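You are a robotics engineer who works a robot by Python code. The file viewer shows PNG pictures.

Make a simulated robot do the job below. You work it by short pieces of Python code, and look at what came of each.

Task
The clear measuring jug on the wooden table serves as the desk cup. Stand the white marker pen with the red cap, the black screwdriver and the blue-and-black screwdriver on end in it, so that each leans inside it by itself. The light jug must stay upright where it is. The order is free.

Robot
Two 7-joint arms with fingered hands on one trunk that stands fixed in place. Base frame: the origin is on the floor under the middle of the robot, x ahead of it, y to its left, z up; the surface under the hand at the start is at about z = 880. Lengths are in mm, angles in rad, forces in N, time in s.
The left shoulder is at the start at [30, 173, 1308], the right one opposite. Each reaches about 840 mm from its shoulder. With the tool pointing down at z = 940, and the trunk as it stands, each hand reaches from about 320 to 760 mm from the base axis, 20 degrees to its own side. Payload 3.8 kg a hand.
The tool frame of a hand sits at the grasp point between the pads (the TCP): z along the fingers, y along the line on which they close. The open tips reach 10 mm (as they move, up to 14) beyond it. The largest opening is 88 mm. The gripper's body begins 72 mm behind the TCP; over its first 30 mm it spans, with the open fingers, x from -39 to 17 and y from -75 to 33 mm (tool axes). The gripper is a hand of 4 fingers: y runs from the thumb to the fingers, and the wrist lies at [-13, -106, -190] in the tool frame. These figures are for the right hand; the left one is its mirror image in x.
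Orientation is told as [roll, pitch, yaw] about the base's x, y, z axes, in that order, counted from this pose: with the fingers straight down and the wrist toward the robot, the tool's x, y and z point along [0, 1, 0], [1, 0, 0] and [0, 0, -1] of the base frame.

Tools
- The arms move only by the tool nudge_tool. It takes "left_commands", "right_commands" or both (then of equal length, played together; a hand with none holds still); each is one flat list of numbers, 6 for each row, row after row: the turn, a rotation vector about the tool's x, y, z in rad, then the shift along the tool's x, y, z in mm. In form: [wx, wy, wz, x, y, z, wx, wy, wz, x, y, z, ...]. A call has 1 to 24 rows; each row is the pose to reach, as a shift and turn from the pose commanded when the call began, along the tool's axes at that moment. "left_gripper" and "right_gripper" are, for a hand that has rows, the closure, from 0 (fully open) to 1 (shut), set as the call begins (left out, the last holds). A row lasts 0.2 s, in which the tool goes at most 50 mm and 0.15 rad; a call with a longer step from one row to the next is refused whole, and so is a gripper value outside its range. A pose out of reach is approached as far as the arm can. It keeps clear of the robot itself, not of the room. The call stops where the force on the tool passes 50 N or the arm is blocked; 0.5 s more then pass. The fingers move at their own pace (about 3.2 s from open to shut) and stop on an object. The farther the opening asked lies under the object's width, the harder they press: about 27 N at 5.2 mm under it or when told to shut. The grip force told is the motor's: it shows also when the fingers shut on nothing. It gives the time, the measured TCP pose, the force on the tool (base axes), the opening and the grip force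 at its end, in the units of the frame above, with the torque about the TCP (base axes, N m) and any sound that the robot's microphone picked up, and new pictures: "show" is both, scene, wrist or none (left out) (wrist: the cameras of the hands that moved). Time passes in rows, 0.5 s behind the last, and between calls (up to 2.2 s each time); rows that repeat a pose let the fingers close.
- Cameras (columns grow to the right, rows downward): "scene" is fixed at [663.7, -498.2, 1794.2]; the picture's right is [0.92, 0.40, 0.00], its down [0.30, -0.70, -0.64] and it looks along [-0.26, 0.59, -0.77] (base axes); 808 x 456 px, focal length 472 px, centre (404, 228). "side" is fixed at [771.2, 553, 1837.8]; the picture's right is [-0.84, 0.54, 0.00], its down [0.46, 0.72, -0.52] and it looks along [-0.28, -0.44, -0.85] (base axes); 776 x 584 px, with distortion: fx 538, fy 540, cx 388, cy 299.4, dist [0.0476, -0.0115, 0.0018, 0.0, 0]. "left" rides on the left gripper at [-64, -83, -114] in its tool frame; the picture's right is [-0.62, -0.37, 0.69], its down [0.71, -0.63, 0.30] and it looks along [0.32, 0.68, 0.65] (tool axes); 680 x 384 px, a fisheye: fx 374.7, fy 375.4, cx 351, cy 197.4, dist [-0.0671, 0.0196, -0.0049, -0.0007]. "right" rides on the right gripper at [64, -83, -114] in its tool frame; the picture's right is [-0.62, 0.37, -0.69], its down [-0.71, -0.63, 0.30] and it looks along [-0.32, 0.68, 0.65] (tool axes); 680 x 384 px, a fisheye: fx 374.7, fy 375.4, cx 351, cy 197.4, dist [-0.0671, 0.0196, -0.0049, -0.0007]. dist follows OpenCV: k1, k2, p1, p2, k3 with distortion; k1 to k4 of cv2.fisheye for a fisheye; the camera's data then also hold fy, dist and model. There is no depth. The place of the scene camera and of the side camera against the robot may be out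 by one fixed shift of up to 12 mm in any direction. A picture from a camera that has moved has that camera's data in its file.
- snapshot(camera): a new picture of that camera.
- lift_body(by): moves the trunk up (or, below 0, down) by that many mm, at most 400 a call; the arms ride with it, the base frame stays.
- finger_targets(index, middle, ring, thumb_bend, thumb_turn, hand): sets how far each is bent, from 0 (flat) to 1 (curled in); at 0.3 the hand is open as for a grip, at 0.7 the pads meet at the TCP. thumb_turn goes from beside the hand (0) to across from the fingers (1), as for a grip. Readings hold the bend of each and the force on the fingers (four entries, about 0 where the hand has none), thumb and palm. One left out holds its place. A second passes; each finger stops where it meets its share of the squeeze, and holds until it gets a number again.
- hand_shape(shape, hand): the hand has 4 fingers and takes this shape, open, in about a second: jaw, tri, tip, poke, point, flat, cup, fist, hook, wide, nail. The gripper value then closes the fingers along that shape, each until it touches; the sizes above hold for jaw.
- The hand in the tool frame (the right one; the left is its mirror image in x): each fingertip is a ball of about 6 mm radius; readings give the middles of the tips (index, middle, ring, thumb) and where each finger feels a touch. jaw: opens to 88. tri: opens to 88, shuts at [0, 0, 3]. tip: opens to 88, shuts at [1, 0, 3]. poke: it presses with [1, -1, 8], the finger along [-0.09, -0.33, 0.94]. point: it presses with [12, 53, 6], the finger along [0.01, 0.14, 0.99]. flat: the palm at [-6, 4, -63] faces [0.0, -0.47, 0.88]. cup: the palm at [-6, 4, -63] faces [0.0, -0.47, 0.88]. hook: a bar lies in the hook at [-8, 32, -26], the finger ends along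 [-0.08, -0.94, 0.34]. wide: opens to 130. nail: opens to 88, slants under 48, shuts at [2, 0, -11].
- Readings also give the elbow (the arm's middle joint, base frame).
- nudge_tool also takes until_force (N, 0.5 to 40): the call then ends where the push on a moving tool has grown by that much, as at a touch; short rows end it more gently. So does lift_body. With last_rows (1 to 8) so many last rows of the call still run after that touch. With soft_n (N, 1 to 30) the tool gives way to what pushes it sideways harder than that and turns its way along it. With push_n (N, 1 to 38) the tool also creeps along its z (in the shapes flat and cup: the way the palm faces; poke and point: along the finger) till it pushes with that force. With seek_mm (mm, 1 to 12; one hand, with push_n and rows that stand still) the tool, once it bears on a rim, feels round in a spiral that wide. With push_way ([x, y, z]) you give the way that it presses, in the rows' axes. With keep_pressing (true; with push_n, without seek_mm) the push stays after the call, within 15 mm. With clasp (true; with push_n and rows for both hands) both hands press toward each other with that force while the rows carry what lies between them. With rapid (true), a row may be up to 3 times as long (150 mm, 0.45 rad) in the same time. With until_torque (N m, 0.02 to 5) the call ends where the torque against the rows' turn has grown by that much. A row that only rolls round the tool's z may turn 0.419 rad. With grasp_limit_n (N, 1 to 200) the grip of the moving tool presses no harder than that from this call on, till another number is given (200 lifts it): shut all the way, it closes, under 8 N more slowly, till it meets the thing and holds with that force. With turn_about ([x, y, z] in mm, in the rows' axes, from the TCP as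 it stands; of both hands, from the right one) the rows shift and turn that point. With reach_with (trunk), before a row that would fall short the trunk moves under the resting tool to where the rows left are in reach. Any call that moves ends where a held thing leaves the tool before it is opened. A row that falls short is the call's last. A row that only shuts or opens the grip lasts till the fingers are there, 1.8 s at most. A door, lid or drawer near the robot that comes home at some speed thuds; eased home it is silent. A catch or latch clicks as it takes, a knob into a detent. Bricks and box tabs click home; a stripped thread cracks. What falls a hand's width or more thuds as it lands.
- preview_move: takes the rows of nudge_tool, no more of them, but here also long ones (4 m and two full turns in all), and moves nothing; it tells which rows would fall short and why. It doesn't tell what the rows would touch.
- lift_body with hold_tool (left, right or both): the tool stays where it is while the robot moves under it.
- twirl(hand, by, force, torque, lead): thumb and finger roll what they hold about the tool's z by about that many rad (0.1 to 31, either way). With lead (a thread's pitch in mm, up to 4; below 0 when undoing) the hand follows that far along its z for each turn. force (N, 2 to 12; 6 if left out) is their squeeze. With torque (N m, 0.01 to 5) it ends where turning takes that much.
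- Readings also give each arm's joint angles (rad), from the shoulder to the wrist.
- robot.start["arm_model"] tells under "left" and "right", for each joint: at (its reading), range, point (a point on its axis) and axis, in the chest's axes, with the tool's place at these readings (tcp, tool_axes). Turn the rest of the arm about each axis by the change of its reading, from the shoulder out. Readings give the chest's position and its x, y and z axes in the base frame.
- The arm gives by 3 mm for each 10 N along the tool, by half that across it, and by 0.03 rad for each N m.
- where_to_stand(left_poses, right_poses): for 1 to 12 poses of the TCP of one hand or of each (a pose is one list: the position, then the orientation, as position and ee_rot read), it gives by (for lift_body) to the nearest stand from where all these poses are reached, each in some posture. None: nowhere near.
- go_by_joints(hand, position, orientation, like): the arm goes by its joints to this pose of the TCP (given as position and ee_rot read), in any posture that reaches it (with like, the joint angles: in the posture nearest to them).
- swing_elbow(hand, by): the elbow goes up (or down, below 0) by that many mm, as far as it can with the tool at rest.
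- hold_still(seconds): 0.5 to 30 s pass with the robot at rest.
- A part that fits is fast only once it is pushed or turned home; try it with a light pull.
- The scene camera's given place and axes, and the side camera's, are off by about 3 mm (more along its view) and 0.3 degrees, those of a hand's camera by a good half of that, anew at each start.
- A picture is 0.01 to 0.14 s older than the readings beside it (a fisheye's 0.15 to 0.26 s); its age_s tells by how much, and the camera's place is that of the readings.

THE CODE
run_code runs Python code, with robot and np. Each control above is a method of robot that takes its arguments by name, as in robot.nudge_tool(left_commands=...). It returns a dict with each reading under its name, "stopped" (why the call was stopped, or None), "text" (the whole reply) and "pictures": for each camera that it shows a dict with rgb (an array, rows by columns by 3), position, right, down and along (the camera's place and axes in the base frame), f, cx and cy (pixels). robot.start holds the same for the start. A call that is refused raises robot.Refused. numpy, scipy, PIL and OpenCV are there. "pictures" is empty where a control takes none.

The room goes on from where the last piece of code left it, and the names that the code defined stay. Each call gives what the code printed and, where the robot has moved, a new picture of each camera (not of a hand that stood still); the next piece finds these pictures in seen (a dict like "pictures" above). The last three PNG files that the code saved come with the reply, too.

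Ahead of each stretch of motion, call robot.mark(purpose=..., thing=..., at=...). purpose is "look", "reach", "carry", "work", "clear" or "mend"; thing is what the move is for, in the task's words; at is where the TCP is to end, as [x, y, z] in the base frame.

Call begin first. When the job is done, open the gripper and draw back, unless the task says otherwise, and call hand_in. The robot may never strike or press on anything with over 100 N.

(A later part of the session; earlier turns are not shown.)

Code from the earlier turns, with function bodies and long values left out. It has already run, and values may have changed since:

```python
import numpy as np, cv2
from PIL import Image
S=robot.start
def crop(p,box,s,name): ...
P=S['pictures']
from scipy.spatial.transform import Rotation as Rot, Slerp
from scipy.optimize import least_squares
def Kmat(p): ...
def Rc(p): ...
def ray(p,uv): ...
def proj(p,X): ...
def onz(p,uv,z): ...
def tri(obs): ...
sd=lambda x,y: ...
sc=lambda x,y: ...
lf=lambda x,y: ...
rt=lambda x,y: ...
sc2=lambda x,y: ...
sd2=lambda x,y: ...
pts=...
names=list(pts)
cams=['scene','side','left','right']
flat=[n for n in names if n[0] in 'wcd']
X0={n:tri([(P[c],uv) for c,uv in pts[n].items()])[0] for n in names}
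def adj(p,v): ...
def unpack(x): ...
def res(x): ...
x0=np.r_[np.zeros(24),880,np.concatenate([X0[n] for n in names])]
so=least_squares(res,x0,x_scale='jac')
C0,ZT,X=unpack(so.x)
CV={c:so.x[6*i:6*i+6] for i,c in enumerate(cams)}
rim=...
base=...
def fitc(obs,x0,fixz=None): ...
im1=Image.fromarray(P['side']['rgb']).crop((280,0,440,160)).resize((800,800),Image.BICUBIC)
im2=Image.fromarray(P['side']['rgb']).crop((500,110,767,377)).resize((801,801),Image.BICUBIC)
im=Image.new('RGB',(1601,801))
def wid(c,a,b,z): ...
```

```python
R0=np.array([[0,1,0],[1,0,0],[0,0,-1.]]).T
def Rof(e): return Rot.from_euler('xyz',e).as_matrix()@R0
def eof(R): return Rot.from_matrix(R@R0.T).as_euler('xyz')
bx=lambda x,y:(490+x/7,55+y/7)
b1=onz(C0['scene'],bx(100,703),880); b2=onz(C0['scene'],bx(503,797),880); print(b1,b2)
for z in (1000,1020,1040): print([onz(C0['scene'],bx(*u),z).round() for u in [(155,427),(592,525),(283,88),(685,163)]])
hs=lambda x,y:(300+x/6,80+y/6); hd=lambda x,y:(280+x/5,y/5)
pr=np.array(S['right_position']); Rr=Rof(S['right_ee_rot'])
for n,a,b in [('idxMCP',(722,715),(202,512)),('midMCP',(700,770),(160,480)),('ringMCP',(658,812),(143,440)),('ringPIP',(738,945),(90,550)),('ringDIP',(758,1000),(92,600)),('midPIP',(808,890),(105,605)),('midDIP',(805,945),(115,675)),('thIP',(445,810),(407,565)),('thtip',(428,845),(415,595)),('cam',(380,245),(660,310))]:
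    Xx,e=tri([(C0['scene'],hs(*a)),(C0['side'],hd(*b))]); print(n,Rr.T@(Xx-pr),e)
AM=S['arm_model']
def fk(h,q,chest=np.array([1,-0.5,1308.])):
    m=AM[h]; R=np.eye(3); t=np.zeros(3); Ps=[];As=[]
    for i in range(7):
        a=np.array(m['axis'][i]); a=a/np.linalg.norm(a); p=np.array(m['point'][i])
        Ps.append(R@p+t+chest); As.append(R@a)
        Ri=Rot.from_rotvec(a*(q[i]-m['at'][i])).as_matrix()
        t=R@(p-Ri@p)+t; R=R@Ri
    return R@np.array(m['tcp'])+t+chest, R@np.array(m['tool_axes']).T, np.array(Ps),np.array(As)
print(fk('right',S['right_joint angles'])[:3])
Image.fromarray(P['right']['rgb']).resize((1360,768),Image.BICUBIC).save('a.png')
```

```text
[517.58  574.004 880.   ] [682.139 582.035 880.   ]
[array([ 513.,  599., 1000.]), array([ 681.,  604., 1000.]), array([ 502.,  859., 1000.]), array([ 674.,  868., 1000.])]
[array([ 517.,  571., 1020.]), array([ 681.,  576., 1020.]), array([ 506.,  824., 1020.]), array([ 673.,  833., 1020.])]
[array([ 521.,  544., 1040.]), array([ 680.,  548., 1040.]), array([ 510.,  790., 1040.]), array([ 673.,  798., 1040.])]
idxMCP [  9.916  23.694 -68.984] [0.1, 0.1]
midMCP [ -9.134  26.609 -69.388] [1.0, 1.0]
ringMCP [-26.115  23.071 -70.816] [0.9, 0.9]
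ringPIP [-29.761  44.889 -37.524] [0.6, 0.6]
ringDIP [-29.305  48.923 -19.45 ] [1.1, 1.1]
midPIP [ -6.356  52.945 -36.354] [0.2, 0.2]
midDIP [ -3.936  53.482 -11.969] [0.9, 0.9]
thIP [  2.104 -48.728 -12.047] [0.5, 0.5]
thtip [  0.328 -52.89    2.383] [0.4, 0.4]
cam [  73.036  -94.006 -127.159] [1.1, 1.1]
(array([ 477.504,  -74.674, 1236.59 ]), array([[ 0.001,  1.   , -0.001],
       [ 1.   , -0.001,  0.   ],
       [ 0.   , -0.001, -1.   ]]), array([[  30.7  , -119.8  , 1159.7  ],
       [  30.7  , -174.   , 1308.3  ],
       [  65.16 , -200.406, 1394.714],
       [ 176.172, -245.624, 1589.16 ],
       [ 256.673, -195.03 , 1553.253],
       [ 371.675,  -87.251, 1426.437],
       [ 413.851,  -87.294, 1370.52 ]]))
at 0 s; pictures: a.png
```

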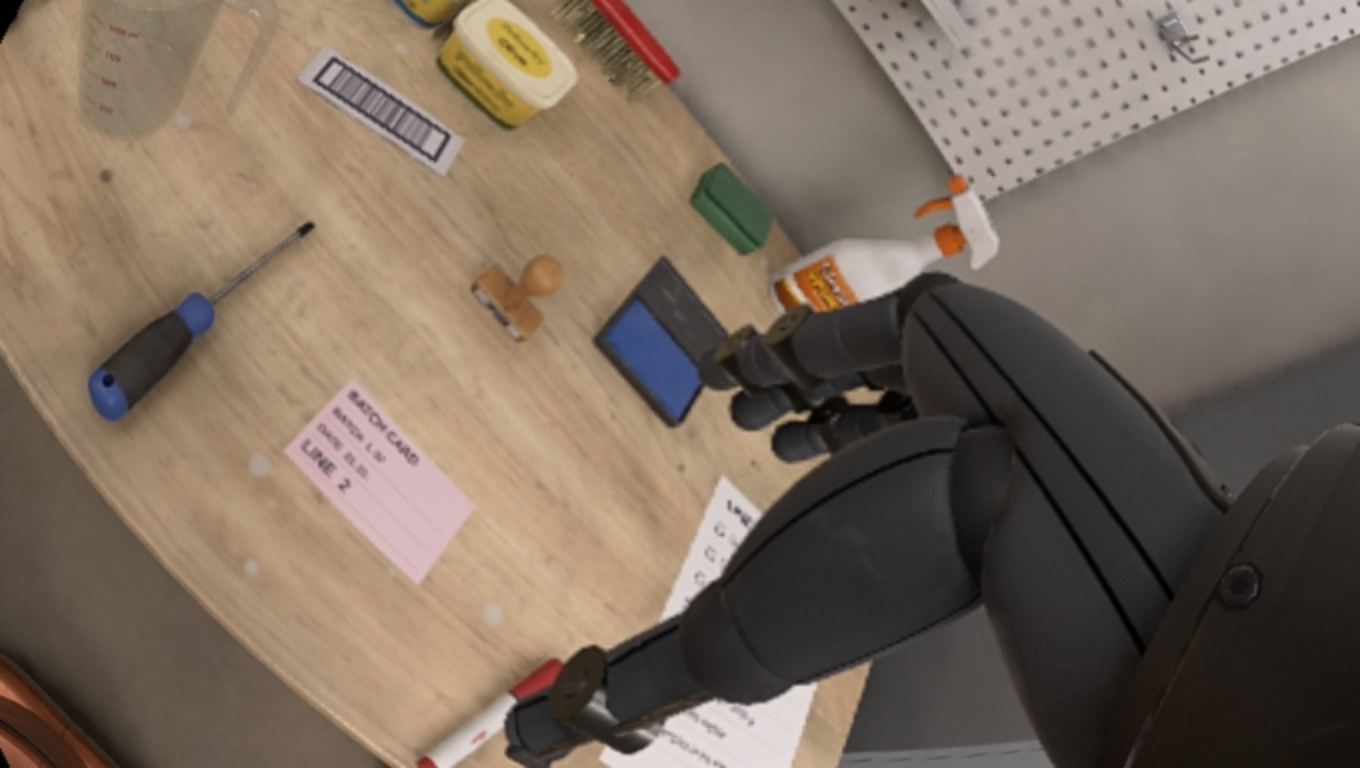

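```python
JC=np.array([634.,292.]); ZR=1025.; ZF=883.; RR=59.5; RB=45.
rad=np.radians
def nrm(v): v=np.array(v,float); return v/np.linalg.norm(v)
def seg(a,b,r0,r1=None,st=4):
    a=np.array(a,float);b=np.array(b,float);n=max(2,int(np.linalg.norm(b-a)/st)+1);t=np.linspace(0,1,n)[:,None]
    return np.c_[a+(b-a)*t,r0+((r1 or r0)-r0)*t]
def hand(h,w,shape='jaw'):
    L=[];y=w/2+6
    for i,(m,tx,tz) in enumerate([((10,23,-69),5,3),((-9,26,-68),-9,3),((-28,23,-69),-23,0)]):
        m=np.array(m,float);t=np.array([tx,y,tz])
        if shape=='tip' and i>0 or shape=='tri' and i>1:
            L+=[seg(m,m+[0,-12,40],9,8),seg(m+[0,-12,40],m+[0,-36,36],8)];continue
        L+=[seg(m,m+(t-m)*.52+[0,11,0],9,8),seg(m+(t-m)*.52+[0,11,0],m+(t-m)*.8+[0,7,0],8,7.5),seg(m+(t-m)*.8+[0,7,0],t,7.5,6)]
    b=np.array([0,-32,-82.]);t=np.array([0,-y,3])
    L+=[seg(b,b+(t-b)*.5+[0,-5,0],14,11),seg(b+(t-b)*.5+[0,-5,0],t,9,6.5)]
    for x in(-26,-11,4): L.append(seg((x,16,-76),(x,-40,-108),13))
    ax=nrm([0,.6,.8]);W=np.array([-13,-106,-190.]);e1=np.array([1.,0,0]);e2=np.cross(ax,e1)
    for s in (45,70,95):
        for an in np.arange(0,6.28,.4): L.append([[*(W+ax*s+31*(np.cos(an)*e1+np.sin(an)*e2)),9]])
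    L+=[[[*W,58]],[[73,-94,-127,27]]]
    H=np.vstack(L)
    if h=='left': H[:,0]*=-1
    return H
def world(H,p,R): return np.c_[H[:,:3]@R.T+p,H[:,3]]
def djug(Sx):
    r=np.linalg.norm(Sx[:,:2]-JC,axis=1);q=np.c_[r,Sx[:,2]];a=np.array([RB,880.]);b=np.array([RR-.5,ZR])
    t=np.clip((q-a)@(b-a)/((b-a)@(b-a)),0,1);return np.linalg.norm(q-a-t[:,None]*(b-a),axis=1)-Sx[:,3]-1
def dset(A,B): return (np.linalg.norm(A[:,None,:3]-B[None,:,:3],axis=2)-A[:,None,3]-B[None,:,3]).min()
def toolR(h,u,n,al):
    u=nrm(u);n=nrm(n-u*(n@u));y=np.cross(u,n)*(1 if h=='right' else -1);z=np.cos(al)*n+np.sin(al)*u
    return np.c_[np.cross(y,z),y,z]
def injug(h,F,A,th,phi,al,s):
    a=np.array([np.sin(th)*np.cos(A),np.sin(th)*np.sin(A),np.cos(th)]);n=np.array([np.cos(th)*np.cos(A),np.cos(th)*np.sin(A),-np.sin(th)])
    n=Rot.from_rotvec(a*phi).apply(n);R=toolR(h,-a,n,al);return np.array(F)+a*s-3*R[:,2],R,a
SH=dict(left=np.array([30.7,173,1308.]),right=np.array([30.7,-174,1308.]))
def wrist(h,p,R): return p+R@np.array([-13 if h=='right' else 13,-106,-190])
for al in (25,35,45):
  for th,f in ((10,0),(20,-15),(30,-32)):
    for A,phi in ((70,0),(110,-40),(40,30)):
        F=np.r_[JC+f*np.array([np.cos(rad(A)),np.sin(rad(A))]),ZF+3]
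        p,R,a=injug('right',F,rad(A),rad(th),rad(phi),rad(al),118)
        print(al,th,A,phi,p.round(),'clr',[round(djug(world(hand('right',w,sh),p,R)).min(),1) for sh in('tip','tri') for w in (16,32)],'reach',round(np.linalg.norm(wrist('right',p,R)-SH['right'])))
```

```text
25 10 70 0 [ 640.  309. 1004.] clr [np.float64(-11.4), np.float64(-11.4), np.float64(-11.4), np.float64(-11.4)] reach 618
25 10 110 -40 [ 626.  309. 1004.] clr [np.float64(-8.6), np.float64(-9.1), np.float64(-8.6), np.float64(-9.1)] reach 607
25 10 40 30 [ 649.  303. 1004.] clr [np.float64(-8.6), np.float64(-8.6), np.float64(-8.6), np.float64(-8.6)] reach 622
25 20 70 0 [642. 314. 999.] clr [np.float64(-2.0), np.float64(-2.0), np.float64(-2.0), np.float64(-2.0)] reach 632
25 20 110 -40 [624. 314. 999.] clr [np.float64(-10.4), np.float64(-12.8), np.float64(-10.4), np.float64(-12.8)] reach 613
25 20 40 30 [653. 306. 999.] clr [np.float64(-8.9), np.float64(-8.9), np.float64(-8.9), np.float64(-8.9)] reach 639
25 30 70 0 [643. 316. 991.] clr [np.float64(6.4), np.float64(6.4), np.float64(6.4), np.float64(6.4)] reach 650
25 30 110 -40 [624. 316. 990.] clr [np.float64(-12.5), np.float64(-11.8), np.float64(-12.5), np.float64(-11.8)] reach 620
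25 30 40 30 [654. 307. 990.] clr [np.float64(-10.5), np.float64(-10.5), np.float64(-10.5), np.float64(-10.5)] reach 661
35 10 70 0 [ 640.  309. 1004.] clr [np.float64(-1.1), np.float64(-1.1), np.float64(-1.1), np.float64(-1.1)] reach 626
35 10 110 -40 [ 626.  309. 1004.] clr [np.float64(-2.4), np.float64(-3.5), np.float64(-2.4), np.float64(-3.5)] reach 611
35 10 40 30 [ 649.  303. 1004.] clr [np.float64(-8.8), np.float64(-8.8), np.float64(-8.8), np.float64(-8.8)] reach 631
35 20 70 0 [642. 314. 999.] clr [np.float64(10.2), np.float64(10.2), np.float64(10.2), np.float64(10.2)] reach 646
35 20 110 -40 [624. 314. 999.] clr [np.float64(-6.1), np.float64(-9.0), np.float64(-6.1), np.float64(-9.0)] reach 620
35 20 40 30 [653. 306. 999.] clr [np.float64(-5.1), np.float64(-5.1), np.float64(-5.1), np.float64(-5.1)] reach 655
35 30 70 0 [643. 316. 991.] clr [np.float64(13.5), np.float64(9.0), np.float64(13.5), np.float64(9.0)] reach 669
35 30 110 -40 [624. 316. 991.] clr [np.float64(-12.7), np.float64(-11.9), np.float64(-12.7), np.float64(-11.9)] reach 631
35 30 40 30 [655. 308. 991.] clr [np.float64(-5.5), np.float64(-6.0), np.float64(-5.5), np.float64(-6.0)] reach 682
45 10 70 0 [ 640.  310. 1005.] clr [np.float64(10.2), np.float64(10.2), np.float64(10.2), np.float64(10.2)] reach 641
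45 10 110 -40 [ 626.  310. 1005.] clr [np.float64(3.3), np.float64(-0.2), np.float64(3.3), np.float64(-0.2)] reach 623
45 10 40 30 [ 649.  303. 1005.] clr [np.float64(0.6), np.float64(0.6), np.float64(0.6), np.float64(0.6)] reach 645
45 20 70 0 [ 642.  315. 1000.] clr [np.float64(15.6), np.float64(10.9), np.float64(15.6), np.float64(10.9)] reach 666
45 20 110 -40 [624. 315. 999.] clr [np.float64(-4.0), np.float64(-7.9), np.float64(-4.0), np.float64(-7.9)] reach 635
45 20 40 30 [ 653.  307. 1000.] clr [np.float64(1.4), np.float64(-2.6), np.float64(1.4), np.float64(-2.6)] reach 675
45 30 70 0 [643. 317. 991.] clr [np.float64(11.1), np.float64(7.2), np.float64(11.1), np.float64(7.2)] reach 693
45 30 110 -40 [624. 317. 991.] clr [np.float64(-12.2), np.float64(-10.8), np.float64(-12.2), np.float64(-10.8)] reach 648
45 30 40 30 [655. 308. 991.] clr [np.float64(-4.2), np.float64(-8.1), np.float64(-4.2), np.float64(-8.1)] reach 708
at 0 s; pictures: none, as the robot has not moved
```

```python
def ik(h,p,R,q0,chest=np.array([1,-0.5,1308.]),it=60,k=0.05):
    q=np.array(q0,float);rg=np.array(AM[h]['range']);mid=rg.mean(1);hw=(rg[:,1]-rg[:,0])/2
    for i in range(it):
        pp,RR_,Ps,As=fk(h,q,chest);e=np.r_[(p-pp)/300,Rot.from_matrix(R@RR_.T).as_rotvec()]
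        J=np.vstack([np.cross(As,pp-Ps).T/300,As.T]);Ji=J.T@np.linalg.inv(J@J.T+1e-3*np.eye(6))
        dq=Ji@e+((np.eye(7)-Ji@J)@(-k*((q-mid)/hw)**3) if i<it-5 else 0)
        q=np.clip(q+dq*min(1,.3/np.abs(dq).max()),rg[:,0],rg[:,1])
    return q,np.linalg.norm(e),Ps
def row(p0,Ra,p,R): return list(Rot.from_matrix(Ra.T@R).as_rotvec())+list(Ra.T@(np.array(p)-p0))
DN=np.array([0,0,-1.])
uM=nrm([576.8-448.7,-252.4+205,0]); pM=np.array([448.7,-205,888.5])+uM*20
pl=np.array(S['left_position']);Rl=Rof(S['left_ee_rot'])
for al in (25,35,45):
    RM=toolR('left',uM,DN,rad(al))
    q,e,Ps=ik('left',pM,RM,S['left_joint angles']);print(al,q,round(e,4),'elbow',Ps[3].round(),'wrist',Ps[5].round())
    r=robot.preview_move(left_commands=row(pl,Rl,[450,150,1080],Slerp([0,1],Rot.from_matrix([Rl,RM]))(.6).as_matrix())+row(pl,Rl,pM+[0,0,60],RM)+row(pl,Rl,pM,RM));print(r['text'])
for A in (-90,-60,-30,0,30,60,90):
    F=np.r_[JC-15*np.array([np.cos(rad(A)),np.sin(rad(A))]),ZF+3]
    p,R,a=injug('left',F,rad(A),rad(20),0,rad(40),118)
    q,e,Ps=ik('left',p,R,S['left_joint angles']);print('M',A,q,round(e,4),'elbow',Ps[3].round(),'wrist',Ps[5].round())
    F=np.r_[JC-36*np.array([np.cos(rad(A)),np.sin(rad(A))]),ZF+1]
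    p,R,a=injug('left',F,rad(A),rad(27),0,0,186)
    q,e,Ps=ik('left',p,R,S['left_joint angles']);print('   S',A,q,round(e,4),'elbow',Ps[3].round(),'wrist',Ps[5].round(),[round(djug(world(hand('left',w),p,R)).min(),1) for w in (32,48)])
for A in (40,70,100,120):
    F=np.r_[JC-36*np.array([np.cos(rad(A)),np.sin(rad(A))]),ZF+1]
    p,R,a=injug('right',F,rad(A),rad(27),0,0,192)
    q,e,Ps=ik('right',p,R,S['right_joint angles']);print('   R',A,q,round(e,4),round(np.linalg.norm(wrist('right',p,R)-SH['right'])),[round(djug(world(hand('right',w),p,R)).min(),1) for w in (32,48)])
```

```text
25 [-0.09   1.653  0.418  1.262 -0.183  0.091 -1.886] 0.0 elbow [ 347.  112. 1268.] wrist [ 440.  -89. 1066.]
every row is in reach
left fingertips at the last pose, as now bent (base frame): [[448.0, -256.0, 885.0], [459.0, -262.0, 890.0], [470.0, -266.0, 898.0], [486.0, -165.0, 888.0]]
35 [-0.042  1.659  0.424  1.378 -0.452 -0.142 -1.771] 0.0 elbow [ 348.  126. 1261.] wrist [ 412.  -78. 1051.]
every row is in reach
left fingertips at the last pose, as now bent (base frame): [[448.0, -256.0, 884.0], [459.0, -262.0, 891.0], [468.0, -265.0, 902.0], [486.0, -165.0, 888.0]]
45 [-0.081  1.658  0.322  1.448 -0.621 -0.404 -1.651] 0.0 elbow [ 347.  117. 1263.] wrist [ 387.  -69. 1032.]
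every row is in reach
left fingertips at the last pose, as now bent (base frame): [[449.0, -257.0, 884.0], [459.0, -261.0, 893.0], [466.0, -264.0, 905.0], [486.0, -165.0, 888.0]]
M -90 [ 0.602  1.165  0.287  1.162  0.52   0.38  -0.937] 0.0 elbow [ 292.  363. 1341.] wrist [ 528.  374. 1158.]
   S -90 [ 0.672  1.289  0.312  0.94   0.848  0.88  -0.901] 0.0 elbow [ 287.  371. 1297.] wrist [ 528.  421. 1126.] [np.float64(11.3), np.float64(6.8)]
M -60 [ 0.575  1.098  0.326  1.442  0.358 -0.222 -0.381] 0.0 elbow [ 291.  358. 1365.] wrist [ 501.  310. 1158.]
   S -60 [ 1.103  1.507  1.14   1.432  0.682 -0.098 -1.177] 0.0 elbow [ 205.  432. 1220.] wrist [ 478.  351. 1126.] [np.float64(11.3), np.float64(6.8)]
M -30 [ 0.024  1.134 -0.323  1.474  0.732 -0.387  0.244] 0.0 elbow [ 337.  227. 1402.] wrist [ 510.  241. 1158.]
   S -30 [ 0.93   1.39   0.905  1.597 -0.03  -0.814 -0.016] 0.0 elbow [ 245.  411. 1260.] wrist [ 469.  265. 1126.] [np.float64(11.3), np.float64(6.8)]
M 0 [-0.492  1.755 -1.387  1.261  0.841  0.371  1.51 ] 0.0 elbow [ 325.   39. 1288.] wrist [ 552.  186. 1158.]
   S 0 [ 0.492  1.286  0.502  1.468  0.468 -1.26   0.384] 0.0 elbow [ 319.  321. 1319.] wrist [ 505.  186. 1126.] [np.float64(11.3), np.float64(6.8)]
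M 30 [-0.295  1.817 -1.533  0.73   0.499  1.03   2.311] 0.0 elbow [ 340.   92. 1253.] wrist [ 616.  159. 1158.]
   S 30 [ 0.125  1.411  0.149  1.024  1.182 -1.375  0.447] 0.0 elbow [ 353.  211. 1312.] wrist [ 575.  136. 1126.] [np.float64(11.3), np.float64(6.8)]
M 60 [-0.087  1.819 -1.78   0.335  0.699  1.573  2.721] 0.1589 elbow [ 345.  201. 1233.] wrist [ 636.  170. 1170.]
   S 60 [ 0.037  1.669  0.048  0.396  1.606 -1.671  0.263] 0.1059 elbow [ 335.  142. 1201.] wrist [ 627.  128. 1137.] [np.float64(11.3), np.float64(6.8)]
M 90 [ 0.082  1.539 -0.08   0.433 -0.637  1.798 -2.895] 0.3324 elbow [ 345.  179. 1230.] wrist [ 641.  193. 1186.]
   S 90 [ 0.012  1.732 -0.27   0.178 -0.89   1.999 -2.751] 0.3615 elbow [ 352.  160. 1269.] wrist [ 631.  141. 1161.] [np.float64(11.3), np.float64(6.8)]
   R 40 [-0.653  2.059  0.305  0.039  1.154 -0.763 -0.225] 0.1836 663 [np.float64(11.6), np.float64(8.2)]
   R 70 [-0.511  1.973  0.542  0.232  0.744 -0.255 -0.278] 0.0032 625 [np.float64(11.6), np.float64(8.2)]
   R 100 [-0.48   1.988 -0.25   0.08   1.299  0.452 -0.26 ] 0.0985 638 [np.float64(11.6), np.float64(8.2)]
   R 120 [-0.317  2.019  2.091  0.176  1.999 -0.798 -3.002] 0.3922 674 [np.float64(11.6), np.float64(8.2)]
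at 0 s; pictures: scene, side
```

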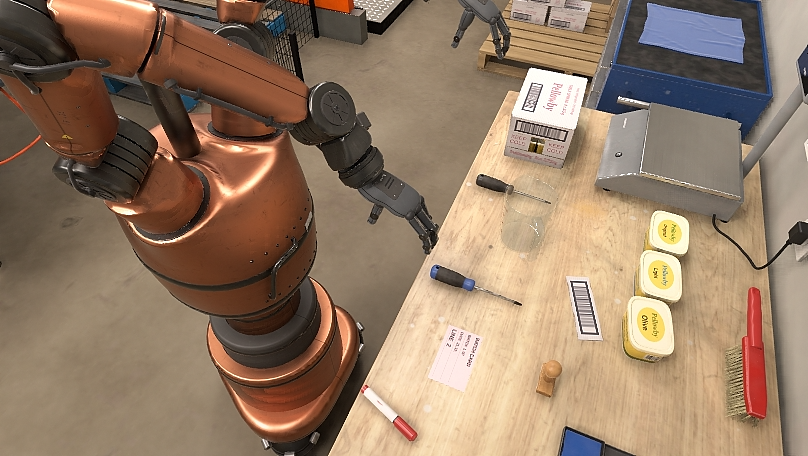

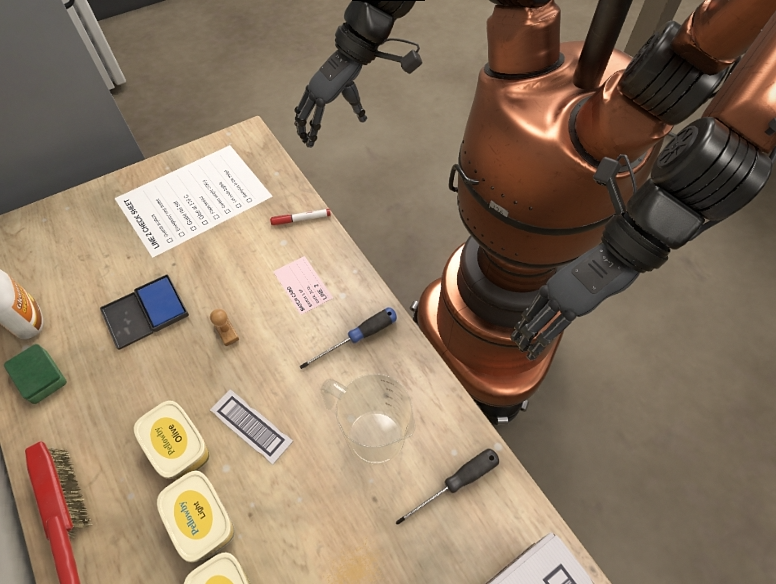

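```python
def sdm(F,a,L):
    F=np.array(F,float);h=L-105
    prof=[(3,3),(h,3),(h+8,12),(h+22,11),(h+55,16),(h+75,16.5),(L-12,15)]
    return np.vstack([seg(F+a*s0,F+a*s1,r0,r1) for (s0,r0),(s1,r1) in zip(prof,prof[1:])])
def mkm(F,a): F=np.array(F,float);return np.vstack([seg(F+a*8,F+a*48,9.5),seg(F+a*48,F+a*131,8.5)])
def dirv(A): return np.array([np.cos(A),np.sin(A)])
def axv(A,th): return np.r_[np.sin(th)*dirv(A),np.cos(th)]
def rest(F,A,f):
    for th in np.arange(5,45,.25):
        M=f(F,axv(A,rad(th)))
        if djug(M[M[:,2]>930]).min()<0: return rad(th)
Fm=np.r_[JC-15*dirv(rad(-45)),ZF+2];thm=rest(Fm,rad(-45),mkm);M=mkm(Fm,axv(rad(-45),thm));print(np.degrees(thm))
for al in (30,35,40):
  for phi in (-10,0,10):
    p,R,a=injug('left',Fm,rad(-45),rad(24),rad(phi),rad(al),117);print(al,phi,[round(float(djug(world(hand('left',w,'tip'),p,R)).min()),1) for w in (16,30)])
for A1,A2 in ((-110,10),(-100,0),(-120,10),(20,-90),(20,-110),(50,-90)):
    F1=np.r_[JC-37*dirv(rad(A1)),ZF];t1=rest(F1,rad(A1),lambda F,a:sdm(F,a,204));S1=sdm(F1,axv(rad(A1),t1),204)
    F2=np.r_[JC-37*dirv(rad(A2)),ZF]
    print(A1,A2,np.degrees(t1),'S1-M',dset(S1,M))
    for al in (0,15):
        o=[]
        for phi in (-30,-15,0,15,30):
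            p,R,a=injug('left',F2,rad(A2),t1-rad(2),rad(phi),rad(al),193);H=world(hand('left',46),p,R)
            o.append((phi,round(djug(H).min()),round(dset(H,S1)),round(dset(H,M))))
        print('   ',al,o)
```

```text
28.500000000000004
30 -10 [5.2, 3.7]
30 0 [9.8, 6.8]
30 10 [10.3, 6.6]
35 -10 [7.0, 2.9]
35 0 [9.5, 6.6]
35 10 [9.9, 6.6]
40 -10 [6.0, 2.0]
40 0 [9.3, 6.2]
40 10 [9.0, 5.7]
-110 10 28.25 S1-M 3.800199126755384
    0 [(-30, -1, 28, 49), (-15, 4, 19, 47), (0, 11, 11, 46), (15, 18, -1, 45), (30, 18, -13, 44)]
    15 [(-30, 3, 35, 49), (-15, 9, 30, 47), (0, 16, 27, 46), (15, 20, 18, 46), (30, 18, 9, 47)]
-100 0 28.500000000000004 S1-M 4.225699619732342
    0 [(-30, -1, 26, 48), (-15, 4, 17, 45), (0, 10, 9, 43), (15, 17, 3, 42), (30, 18, -2, 41)]
    15 [(-30, 3, 30, 48), (-15, 9, 25, 45), (0, 15, 20, 43), (15, 20, 18, 42), (30, 18, 12, 42)]
-120 10 28.500000000000004 S1-M 2.853439595191979
    0 [(-30, -1, 30, 49), (-15, 4, 20, 47), (0, 10, 9, 46), (15, 17, -6, 45), (30, 18, -13, 44)]
    15 [(-30, 3, 38, 49), (-15, 9, 34, 47), (0, 15, 28, 46), (15, 20, 17, 46), (30, 18, 11, 47)]
20 -90 28.25 S1-M 3.8001991267553343
    0 [(-30, -1, -20, 18), (-15, 4, -13, 20), (0, 11, -4, 23), (15, 18, 2, 26), (30, 18, 9, 31)]
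    15 [(-30, 3, 1, 21), (-15, 9, 0, 23), (0, 16, 4, 27), (15, 20, 9, 31), (30, 18, 14, 36)]
20 -110 28.25 S1-M 3.8001991267553343
    0 [(-30, -1, -13, 22), (-15, 4, -13, 24), (0, 11, -3, 26), (15, 18, 6, 29), (30, 18, 11, 33)]
    15 [(-30, 3, 10, 28), (-15, 9, 8, 28), (0, 16, 10, 30), (15, 20, 14, 33), (30, 18, 19, 37)]
50 -90 28.25 S1-M 1.136085242370127
    0 [(-30, -1, -9, 18), (-15, 4, -10, 20), (0, 11, -4, 23), (15, 18, 6, 26), (30, 18, 12, 31)]
    15 [(-30, 3, 14, 21), (-15, 9, 11, 23), (0, 16, 12, 27), (15, 20, 16, 31), (30, 18, 19, 36)]
at 0 s; pictures: none, as the robot has not moved
```

```python
from scipy.interpolate import PchipInterpolator
CMD={h:(np.array(S[h+'_position'],float),R0.copy()) for h in('left','right')}
def path(h,wps,n=None,v=42,w=0.125,start=None):
    p0,Ra=start or CMD[h];ps=np.array([p0]+[x[0] for x in wps],float);Rs=Rot.from_matrix([Ra]+[x[1] for x in wps])
    d=np.maximum(np.linalg.norm(np.diff(ps,axis=0),axis=1)/v,(Rs[:-1].inv()*Rs[1:]).magnitude()/w)+1e-6
    s=np.r_[0,np.cumsum(d)];fp=PchipInterpolator(s,ps);fr=Slerp(s,Rs)
    n=n or int(np.ceil(s[-1]+2))
    wt=np.minimum(1,np.minimum(np.arange(1,n+1),np.arange(n,0,-1))/3.);t=np.minimum(np.cumsum(wt)/wt.sum()*s[-1],s[-1])
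    return [(fp(x),fr(x).as_matrix()) for x in t]
def rows(h,ps): return [float(x) for p,R in ps for x in row(*CMD[h],p,R)]
def brief(r,h='left'):
    print('stopped:',r['stopped'],'t',r['t'])
    for k in('position','ee_rot','contact_force','ft_torque','gripper_width','grasp_force','finger forces','fingertips','joint angles','elbow'): print(' ',k,r.get(h+'_'+k))
    for k in r:
        if k not in S and k!='pictures': print(' ',k,r[k])
def go(ps,ps_r=None,**kw):
    global last
    a=dict(left_commands=rows('left',ps))
    if ps_r: a['right_commands']=rows('right',ps_r)
    r=robot.nudge_tool(**a,**kw);last=r
    CMD['left']=ps[-1] if not r['stopped'] else (np.array(r['left_position'],float),Rof(r['left_ee_rot']))
    if ps_r: CMD['right']=ps_r[-1]
    brief(r);print('  cmd',ps[-1][0],eof(ps[-1][1]));return r
def sl(Ra,Rb,t): return Slerp([0,1],Rot.from_matrix([Ra,Rb]))(t).as_matrix()
RM=toolR('left',uM,DN,rad(29))
gM=pM-6*RM[:,2]+[0,0,1]
pre=gM+[0,0,35]
pa=path('left',[(pre+[-8,90,85],sl(R0,RM,.88)),(pre,RM)])
pb=path('right',[(np.array([425,-290,1260.]),R0)],n=12);pb+=[pb[-1]]*(len(pa)-12)
print(len(pa),pre);print(robot.preview_move(left_commands=rows('left',pa),right_commands=rows('right',pb))['text'])
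```

```text
19 [ 464.729 -210.931  929.748]
every row is in reach
left fingertips at the last pose, as now bent (base frame): [[444.0, -256.0, 926.0], [456.0, -261.0, 932.0], [466.0, -265.0, 942.0], [482.0, -164.0, 929.0]]
right fingertips at the last pose, as now bent (base frame): [[474.0, -285.0, 1257.0], [475.0, -299.0, 1256.0], [475.0, -313.0, 1259.0], [375.0, -290.0, 1258.0]]
at 0 s; pictures: scene, side
```

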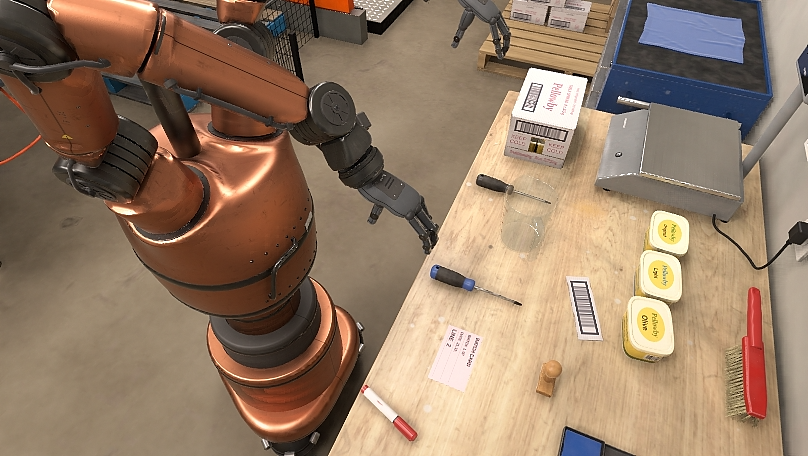

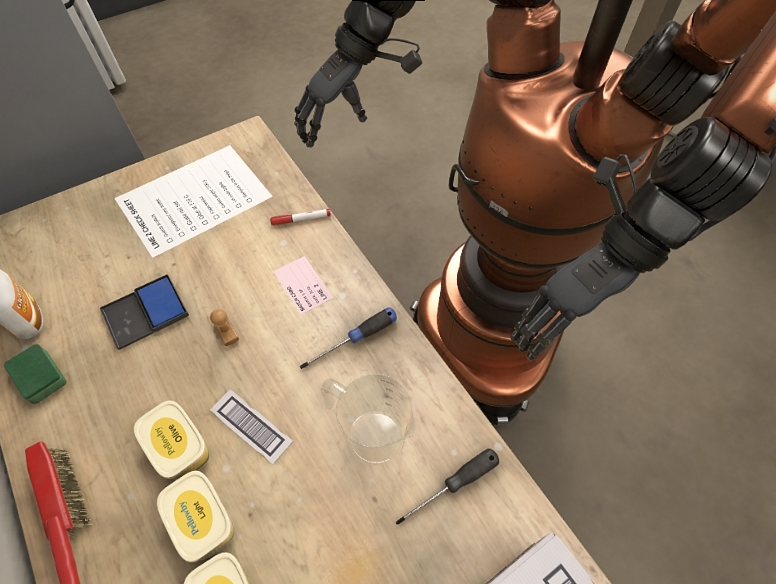

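```python
robot.mark(purpose='reach',thing='white marker pen with the red cap',at=[float(x) for x in gM])
r=robot.hand_shape(shape='tri',hand='left');print(r['left_fingertips'])
r=go(pa,pb,left_gripper=0.58);print(r['text'])
```

```text
[[-6.9, 48.9, 1.9], [7.0, 49.4, 2.6], [21.3, -6.0, -40.6], [0.2, -50.6, 0.6]]
stopped: None t 6.5
  position [463.5, -210.8, 929.5]
  ee_rot [0.506, 0.003, -1.927]
  contact_force [0.1, 0.1, 0.6]
  ft_torque [0.0, 0.0, 0.01]
  gripper_width 38.1
  grasp_force 0.3
  finger forces [0.1, 0.1, 0.0, 0.0, 0.1, 0.1]
  fingertips [[-7.4, 24.0, 3.1], [6.8, 24.5, 2.9], [19.9, -5.6, -45.9], [0.3, -24.9, 2.2]]
  joint angles [-0.096, 1.527, 0.417, 1.443, 0.087, -0.026, -2.143]
  elbow [352.0, 122.3, 1309.1]
  left joints allow a turn about the tool's z of [2.618, -6.283]
  right joints allow a turn about the tool's z of [6.283, -0.349]
  cmd [ 464.729 -210.931  929.748] [ 0.506  0.    -1.925]
t: 6.5
left_position: [463.5, -210.8, 929.5]
left_ee_rot: [0.506, 0.003, -1.927]
left_contact_force: [0.1, 0.1, 0.6]
left_ft_torque: [0.0, 0.0, 0.01]
left_gripper_width: 38.1
left_grasp_force: 0.3
left_shape: tri
left_bend: [0.53, 0.53, 0.95, 0.52, 1.0]
left_finger forces: [0.1, 0.1, 0.0, 0.0, 0.1, 0.1]
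left_fingertips: [[-7.4, 24.0, 3.1], [6.8, 24.5, 2.9], [19.9, -5.6, -45.9], [0.3, -24.9, 2.2]]
left_joint angles: [-0.096, 1.527, 0.417, 1.443, 0.087, -0.026, -2.143]
left_elbow: [352.0, 122.3, 1309.1]
right_position: [424.9, -291.7, 1259.2]
right_ee_rot: [0.001, 0.0, 0.001]
right_contact_force: [-0.7, -1.0, -0.5]
right_ft_torque: [-0.01, 0.01, -0.01]
right_gripper_width: 87.5
right_grasp_force: 0.0
right_shape: jaw
right_bend: [0.3, 0.3, 0.3, 0.3, 0.97]
right_finger forces: [0.0, 0.0, 0.1, 0.0, 0.1, 0.0]
right_fingertips: [[4.0, 49.2, 1.2], [-9.1, 50.9, 3.1], [-23.0, 50.1, 0.0], [-0.6, -49.6, 1.2]]
right_joint angles: [1.639, 0.586, 1.752, 2.192, 1.728, -0.805, -2.365]
right_elbow: [52.6, -432.0, 1505.1]
left joints allow a turn about the tool's z of: [2.618, -6.283]
right joints allow a turn about the tool's z of: [6.283, -0.349]
trunk travel left (down, up): [-315.0, 275.0]
chest position: [1.0, -0.9, 1307.8]
chest axes: [[1.0, 0.0, -0.0002], [0.0, 1.0, 0.0002], [0.0002, -0.0002, 1.0]]
at 7 s; pictures: scene, right, left, side
```

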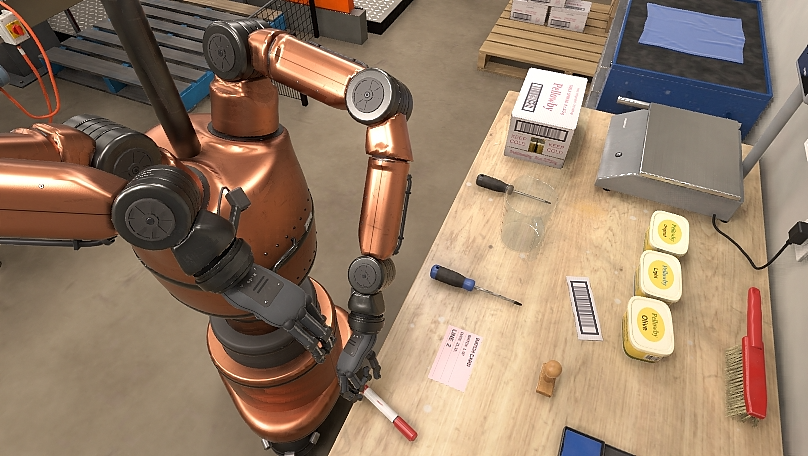

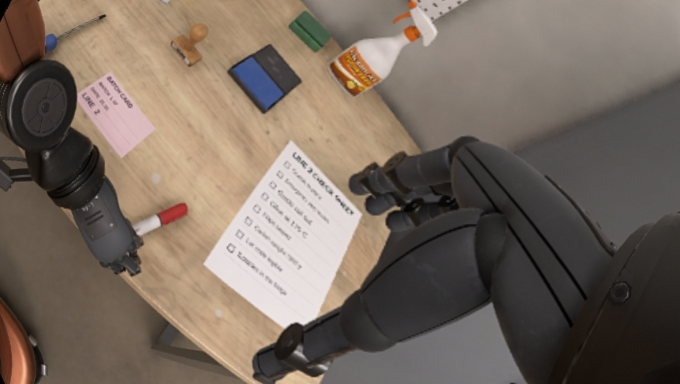

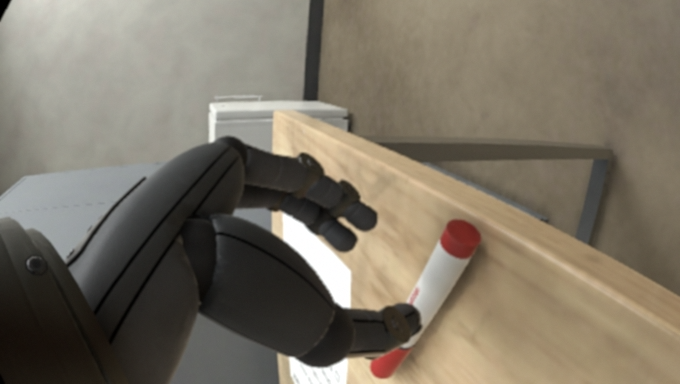

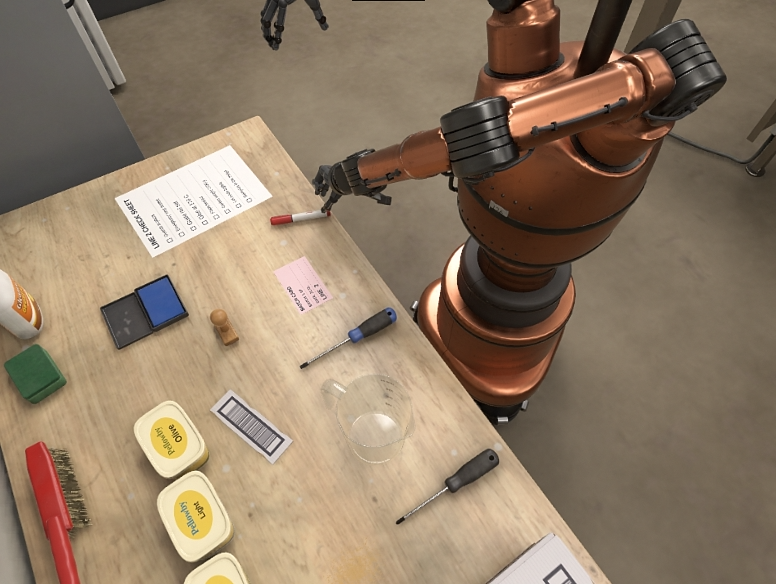

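```python
from PIL import ImageDraw
def cam(c,pics=None):
    p=(pics or seen)[c]
    if c in('scene','side'): return adj(p,CV[c])
    D=Rc(p)@Rc(P[c]).T; return adj(p,np.r_[D@CV[c][:3],D@CV[c][3:]])
def ov(p,box,s,name,pts_=(),lines=()):
    im=Image.fromarray(p['rgb']).crop(box); im=im.resize((im.width*s,im.height*s),Image.BICUBIC);d=ImageDraw.Draw(im)
    for X_ in pts_:
        u=(proj(p,X_)[0]-box[:2])*s;d.ellipse([u[0]-3,u[1]-3,u[0]+3,u[1]+3],fill=(0,255,0))
    for L in lines:
        u=(proj(p,L)-box[:2])*s;d.line([tuple(x) for x in u],fill=(0,200,255),width=1)
    im.save(name)
def pose(r): return np.array(r['left_position'],float),Rof(r['left_ee_rot'])
def tips(r): p,R=pose(r);return np.array(r['left_fingertips'])@R.T+p
T=tips(last);print(T)
mk=[X['penend'],X['penmid'],X['pencap']]
ov(cam('left'),(300,150,540,384),4,'a.png',list(T)+mk)
ov(cam('scene'),(320,330,440,450),7,'b.png',list(T)+mk)
ov(cam('side'),(260,140,400,240),7,'c.png',list(T)+mk)
```

```text
[[ 450.479 -231.542  923.13 ]
 [ 461.848 -236.328  930.186]
 [ 460.864 -204.004  979.31 ]
 [ 473.43  -187.921  927.796]]
at 7 s; pictures: a.png, b.png, c.png
```

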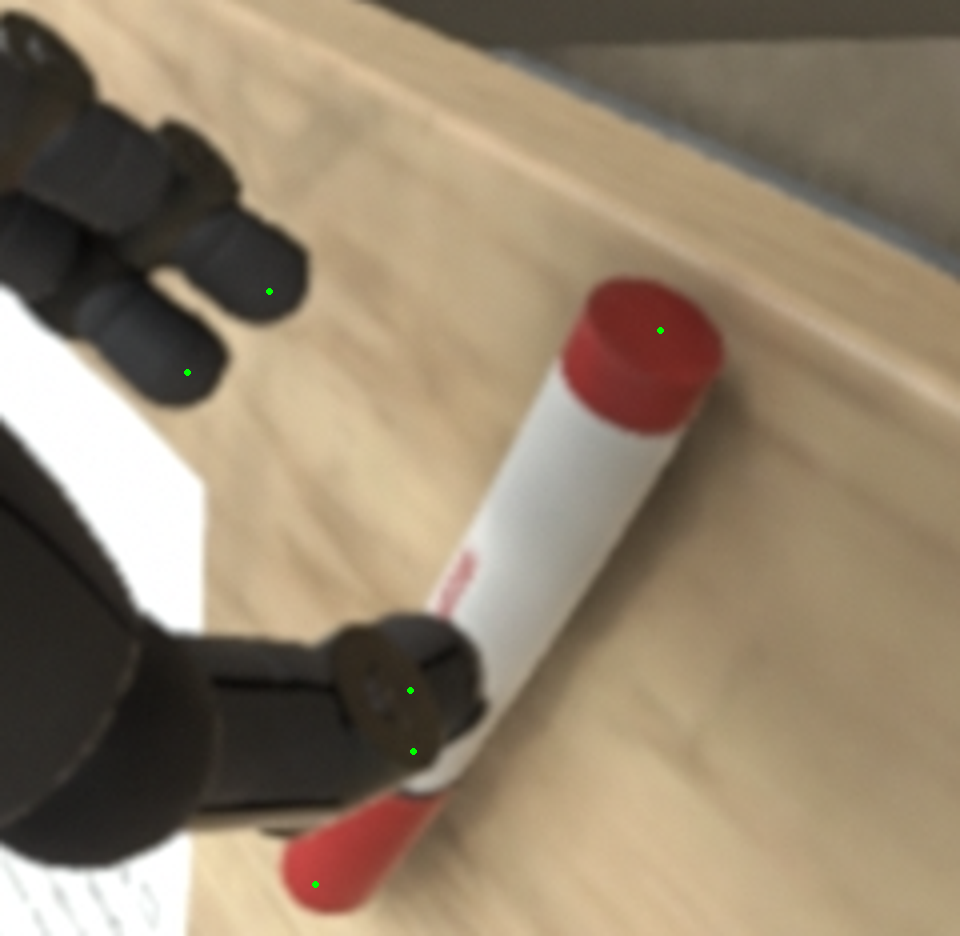

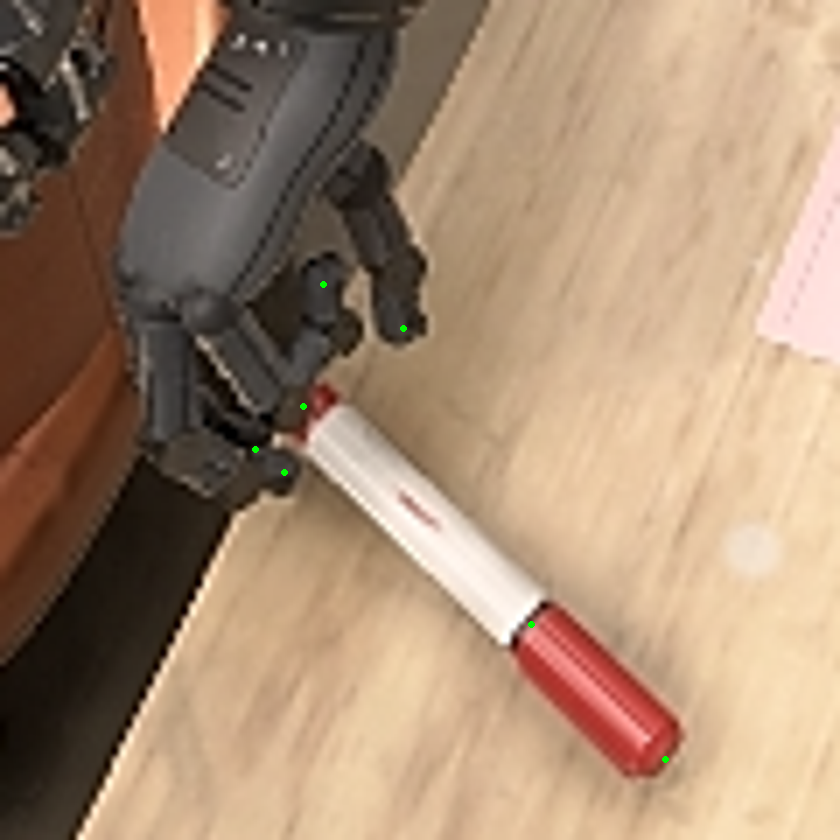

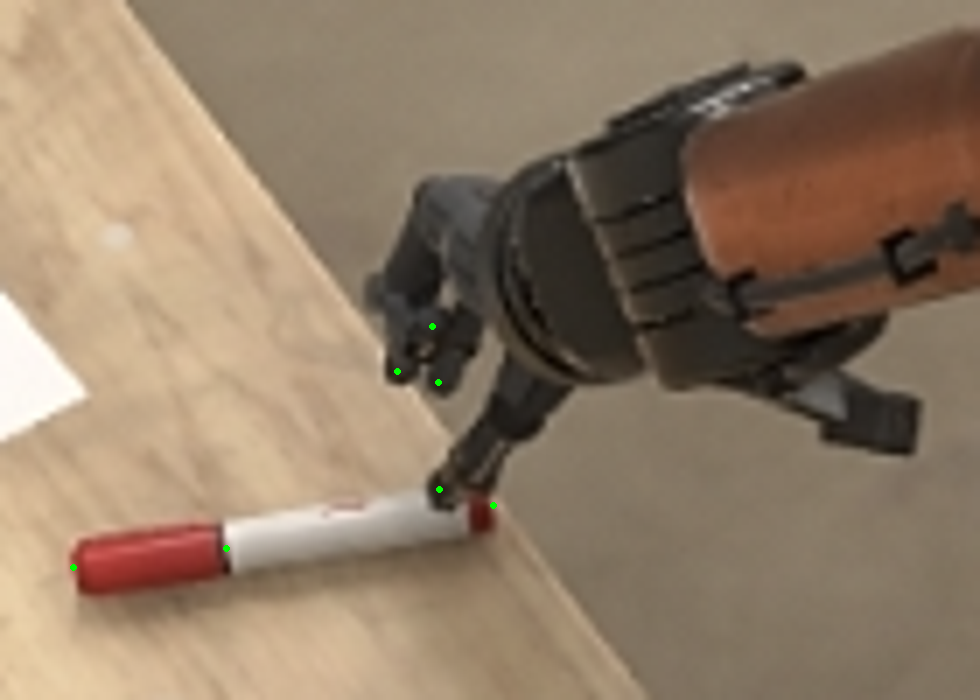

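```python
gM=np.array([466.6,-211.6,893.0])
r=go(path('left',[(gM,RM)],n=7),until_force=4);print(tips(r))
r=go([CMD['left']],left_gripper=1.0,grasp_limit_n=12);print(tips(r));print(r['text'][:900])
```

```text
stopped: None t 8.6
  position [465.3, -212.9, 892.6]
  ee_rot [0.506, -0.001, -1.925]
  contact_force [-0.6, -0.6, -0.7]
  ft_torque [-0.02, 0.04, 0.0]
  gripper_width 37.8
  grasp_force 0.0
  finger forces [0.6, 0.1, 0.0, 0.0, 0.0, 0.0]
  fingertips [[-7.4, 24.0, 3.1], [6.8, 24.5, 2.9], [19.9, -5.6, -45.9], [0.3, -24.9, 2.2]]
  joint angles [-0.07, 1.637, 0.429, 1.335, 0.04, -0.009, -2.164]
  elbow [346.8, 121.3, 1270.0]
  left_touch [[-10.6, 25.3, 9.7], None, None, None]
  left joints allow a turn about the tool's z of [1.745, -3.84]
  cmd [ 466.6 -211.6  893. ] [ 0.506  0.    -1.925]
[[ 452.312 -233.692  886.326]
 [ 463.7   -238.429  893.384]
 [ 462.719 -205.922  942.388]
 [ 475.182 -190.008  890.796]]
stopped: None t 10.7
  position [466.5, -213.9, 894.5]
  ee_rot [0.506, -0.001, -1.923]
  contact_force [0.9, -0.6, 1.7]
  ft_torque [0.0, -0.03, 0.05]
  gripper_width 9.9
  grasp_force 11.9
  finger forces [7.6, 3.9, 0.0, 0.1, 10.4, 0.0]
  fingertips [[-7.8, 9.5, 3.5], [8.3, 8.4, 4.0], [20.6, -6.4, -51.1], [0.4, -13.4, 2.0]]
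  joint angles [-0.07, 1.635, 0.429, 1.337, 0.04, -0.009, -2.164]
  elbow [349.0, 117.1, 1267.3]
  left_mean force [-0.13, 0.01, 0.95]
  left_touch [[-9.0, 6.4, 5.0], [6.1, 5.4, 7.0], None, [-1.4, -9.1, 3.6]]
  right_mean force [0.02, 0.0, 0.07]
  left joints allow a turn about the tool's z of [1.745, -3.84]
  cmd [ 466.6 -211.6  893. ] [ 0.506  0.    -1.925]
[[ 458.409 -221.055  887.668]
 [ 472.236 -224.957  895.033]
 [ 462.392 -205.513  949.175]
 [ 472.36  -201.779  892.931]]
t: 10.7
left_position: [466.5, -213.9, 894.5]
left_ee_rot: [0.506, -0.001, -1.923]
left_contact_force: [0.9, -0.6, 1.7]
left_mean force: [-0.13, 0.01, 0.95]
left_ft_torque: [0.0, -0.03, 0.05]
left_gripper_width: 9.9
left_grasp_force: 11.9
left_shape: tri
left_bend: [0.66, 0.68, 0.98, 0.63, 1.0]
left_finger forces: [7.6, 3.9, 0.0, 0.1, 10.4, 0.0]
left_fingertips: [[-7.8, 9.5, 3.5], [8.3, 8.4, 4.0], [20.6, -6.4, -51.1], [0.4, -13.4, 2.0]]
left_touch: [[-9.0, 6.4, 5.0], [6.1, 5.4, 7.0], -, [-1.4, -9.1, 3.6]]
left_joint angles: [-0.07, 1.635, 0.429, 1.337, 0.04, -0.009, -2.164]
left_elbow: [349.0, 117.1, 1267.3]
right_position: [424.9, -291.5, 1259.2]
right_ee_rot: [0.001, 0.0, 0.001]
right_contact_force: [-0.9, -0.5, 0.5]
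right_mean force: [0.02, 0.0, 0.07]
right_ft_torque: [0.01, -0.02, 0.02]
right_gripper_width: 87.5
right_grasp_force: 0.1
right_shape: jaw
right_bend: [0.3, 0.3, 0.3, 0.3,
at 11 s; pictures: scene, left, side
```

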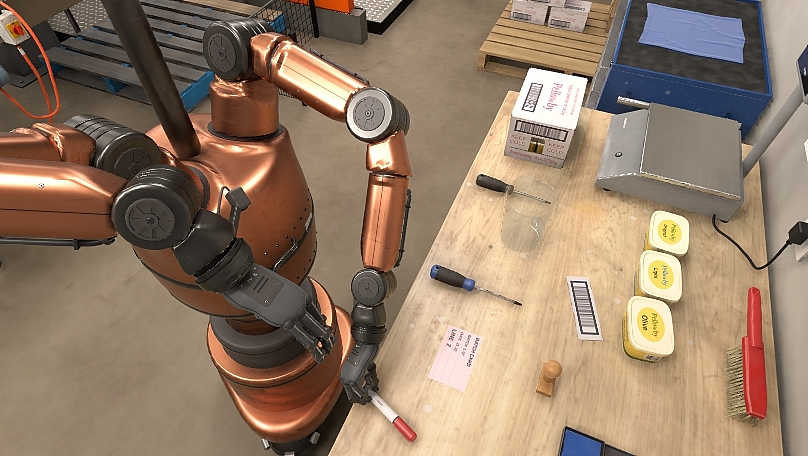

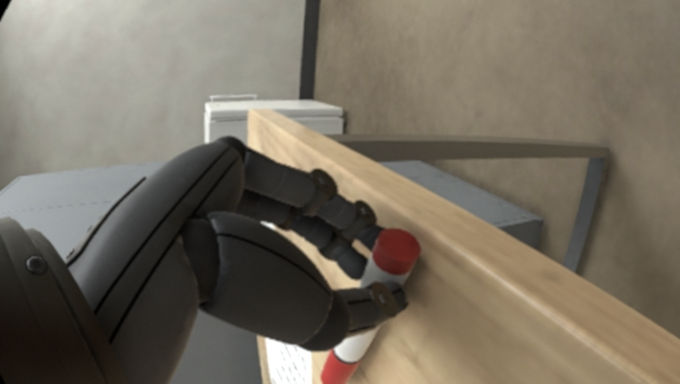

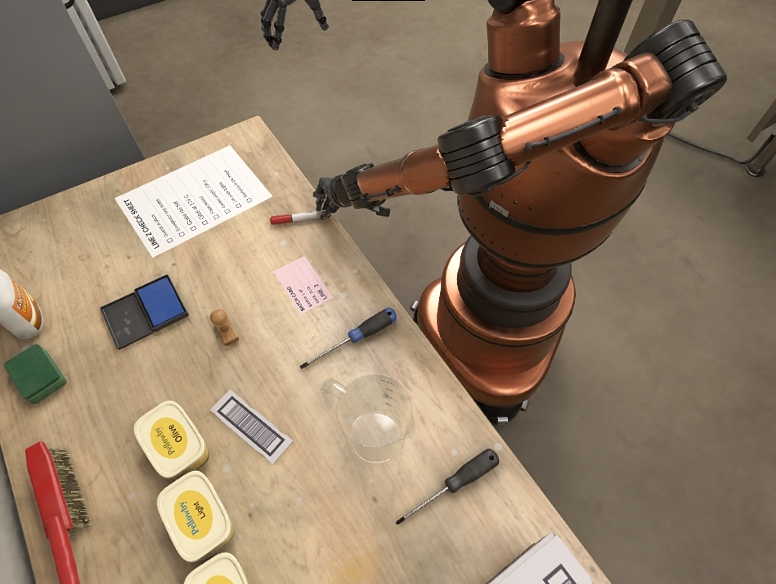

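```python
Fm=np.r_[JC-15*dirv(rad(-45)),ZF+3]
pJ,RJ,a=injug('left',Fm,rad(-45),rad(25),rad(5),rad(29),116)
robot.mark(purpose='carry',thing='white marker pen with the red cap',at=[float(x) for x in pJ])
img0=seen['left']['rgb'].copy()
r=go(path('left',[(gM+[2,0,15],RM),(gM+[12,12,50],RM)],n=5))
```

```text
stopped: None t 12.2
  position [479.3, -198.8, 942.0]
  ee_rot [0.505, 0.003, -1.925]
  contact_force [0.2, 0.3, 0.3]
  ft_torque [0.03, 0.01, -0.02]
  gripper_width 8.3
  grasp_force 8.0
  finger forces [4.6, 2.7, 0.0, 0.0, 7.1, 0.0]
  fingertips [[-7.1, 9.8, 4.1], [7.1, 7.9, 3.2], [21.0, -4.5, -55.0], [0.4, -13.4, 2.0]]
  joint angles [-0.082, 1.489, 0.415, 1.431, 0.059, 0.024, -2.112]
  elbow [352.0, 133.2, 1317.6]
  left_touch [[-6.7, 6.8, 3.7], [4.1, 5.2, 8.1], None, [-2.0, -10.0, 4.0]]
  left joints allow a turn about the tool's z of [2.443, -6.283]
  cmd [ 478.6 -199.6  943. ] [ 0.506  0.    -1.925]
at 12 s; pictures: scene, left, side
```

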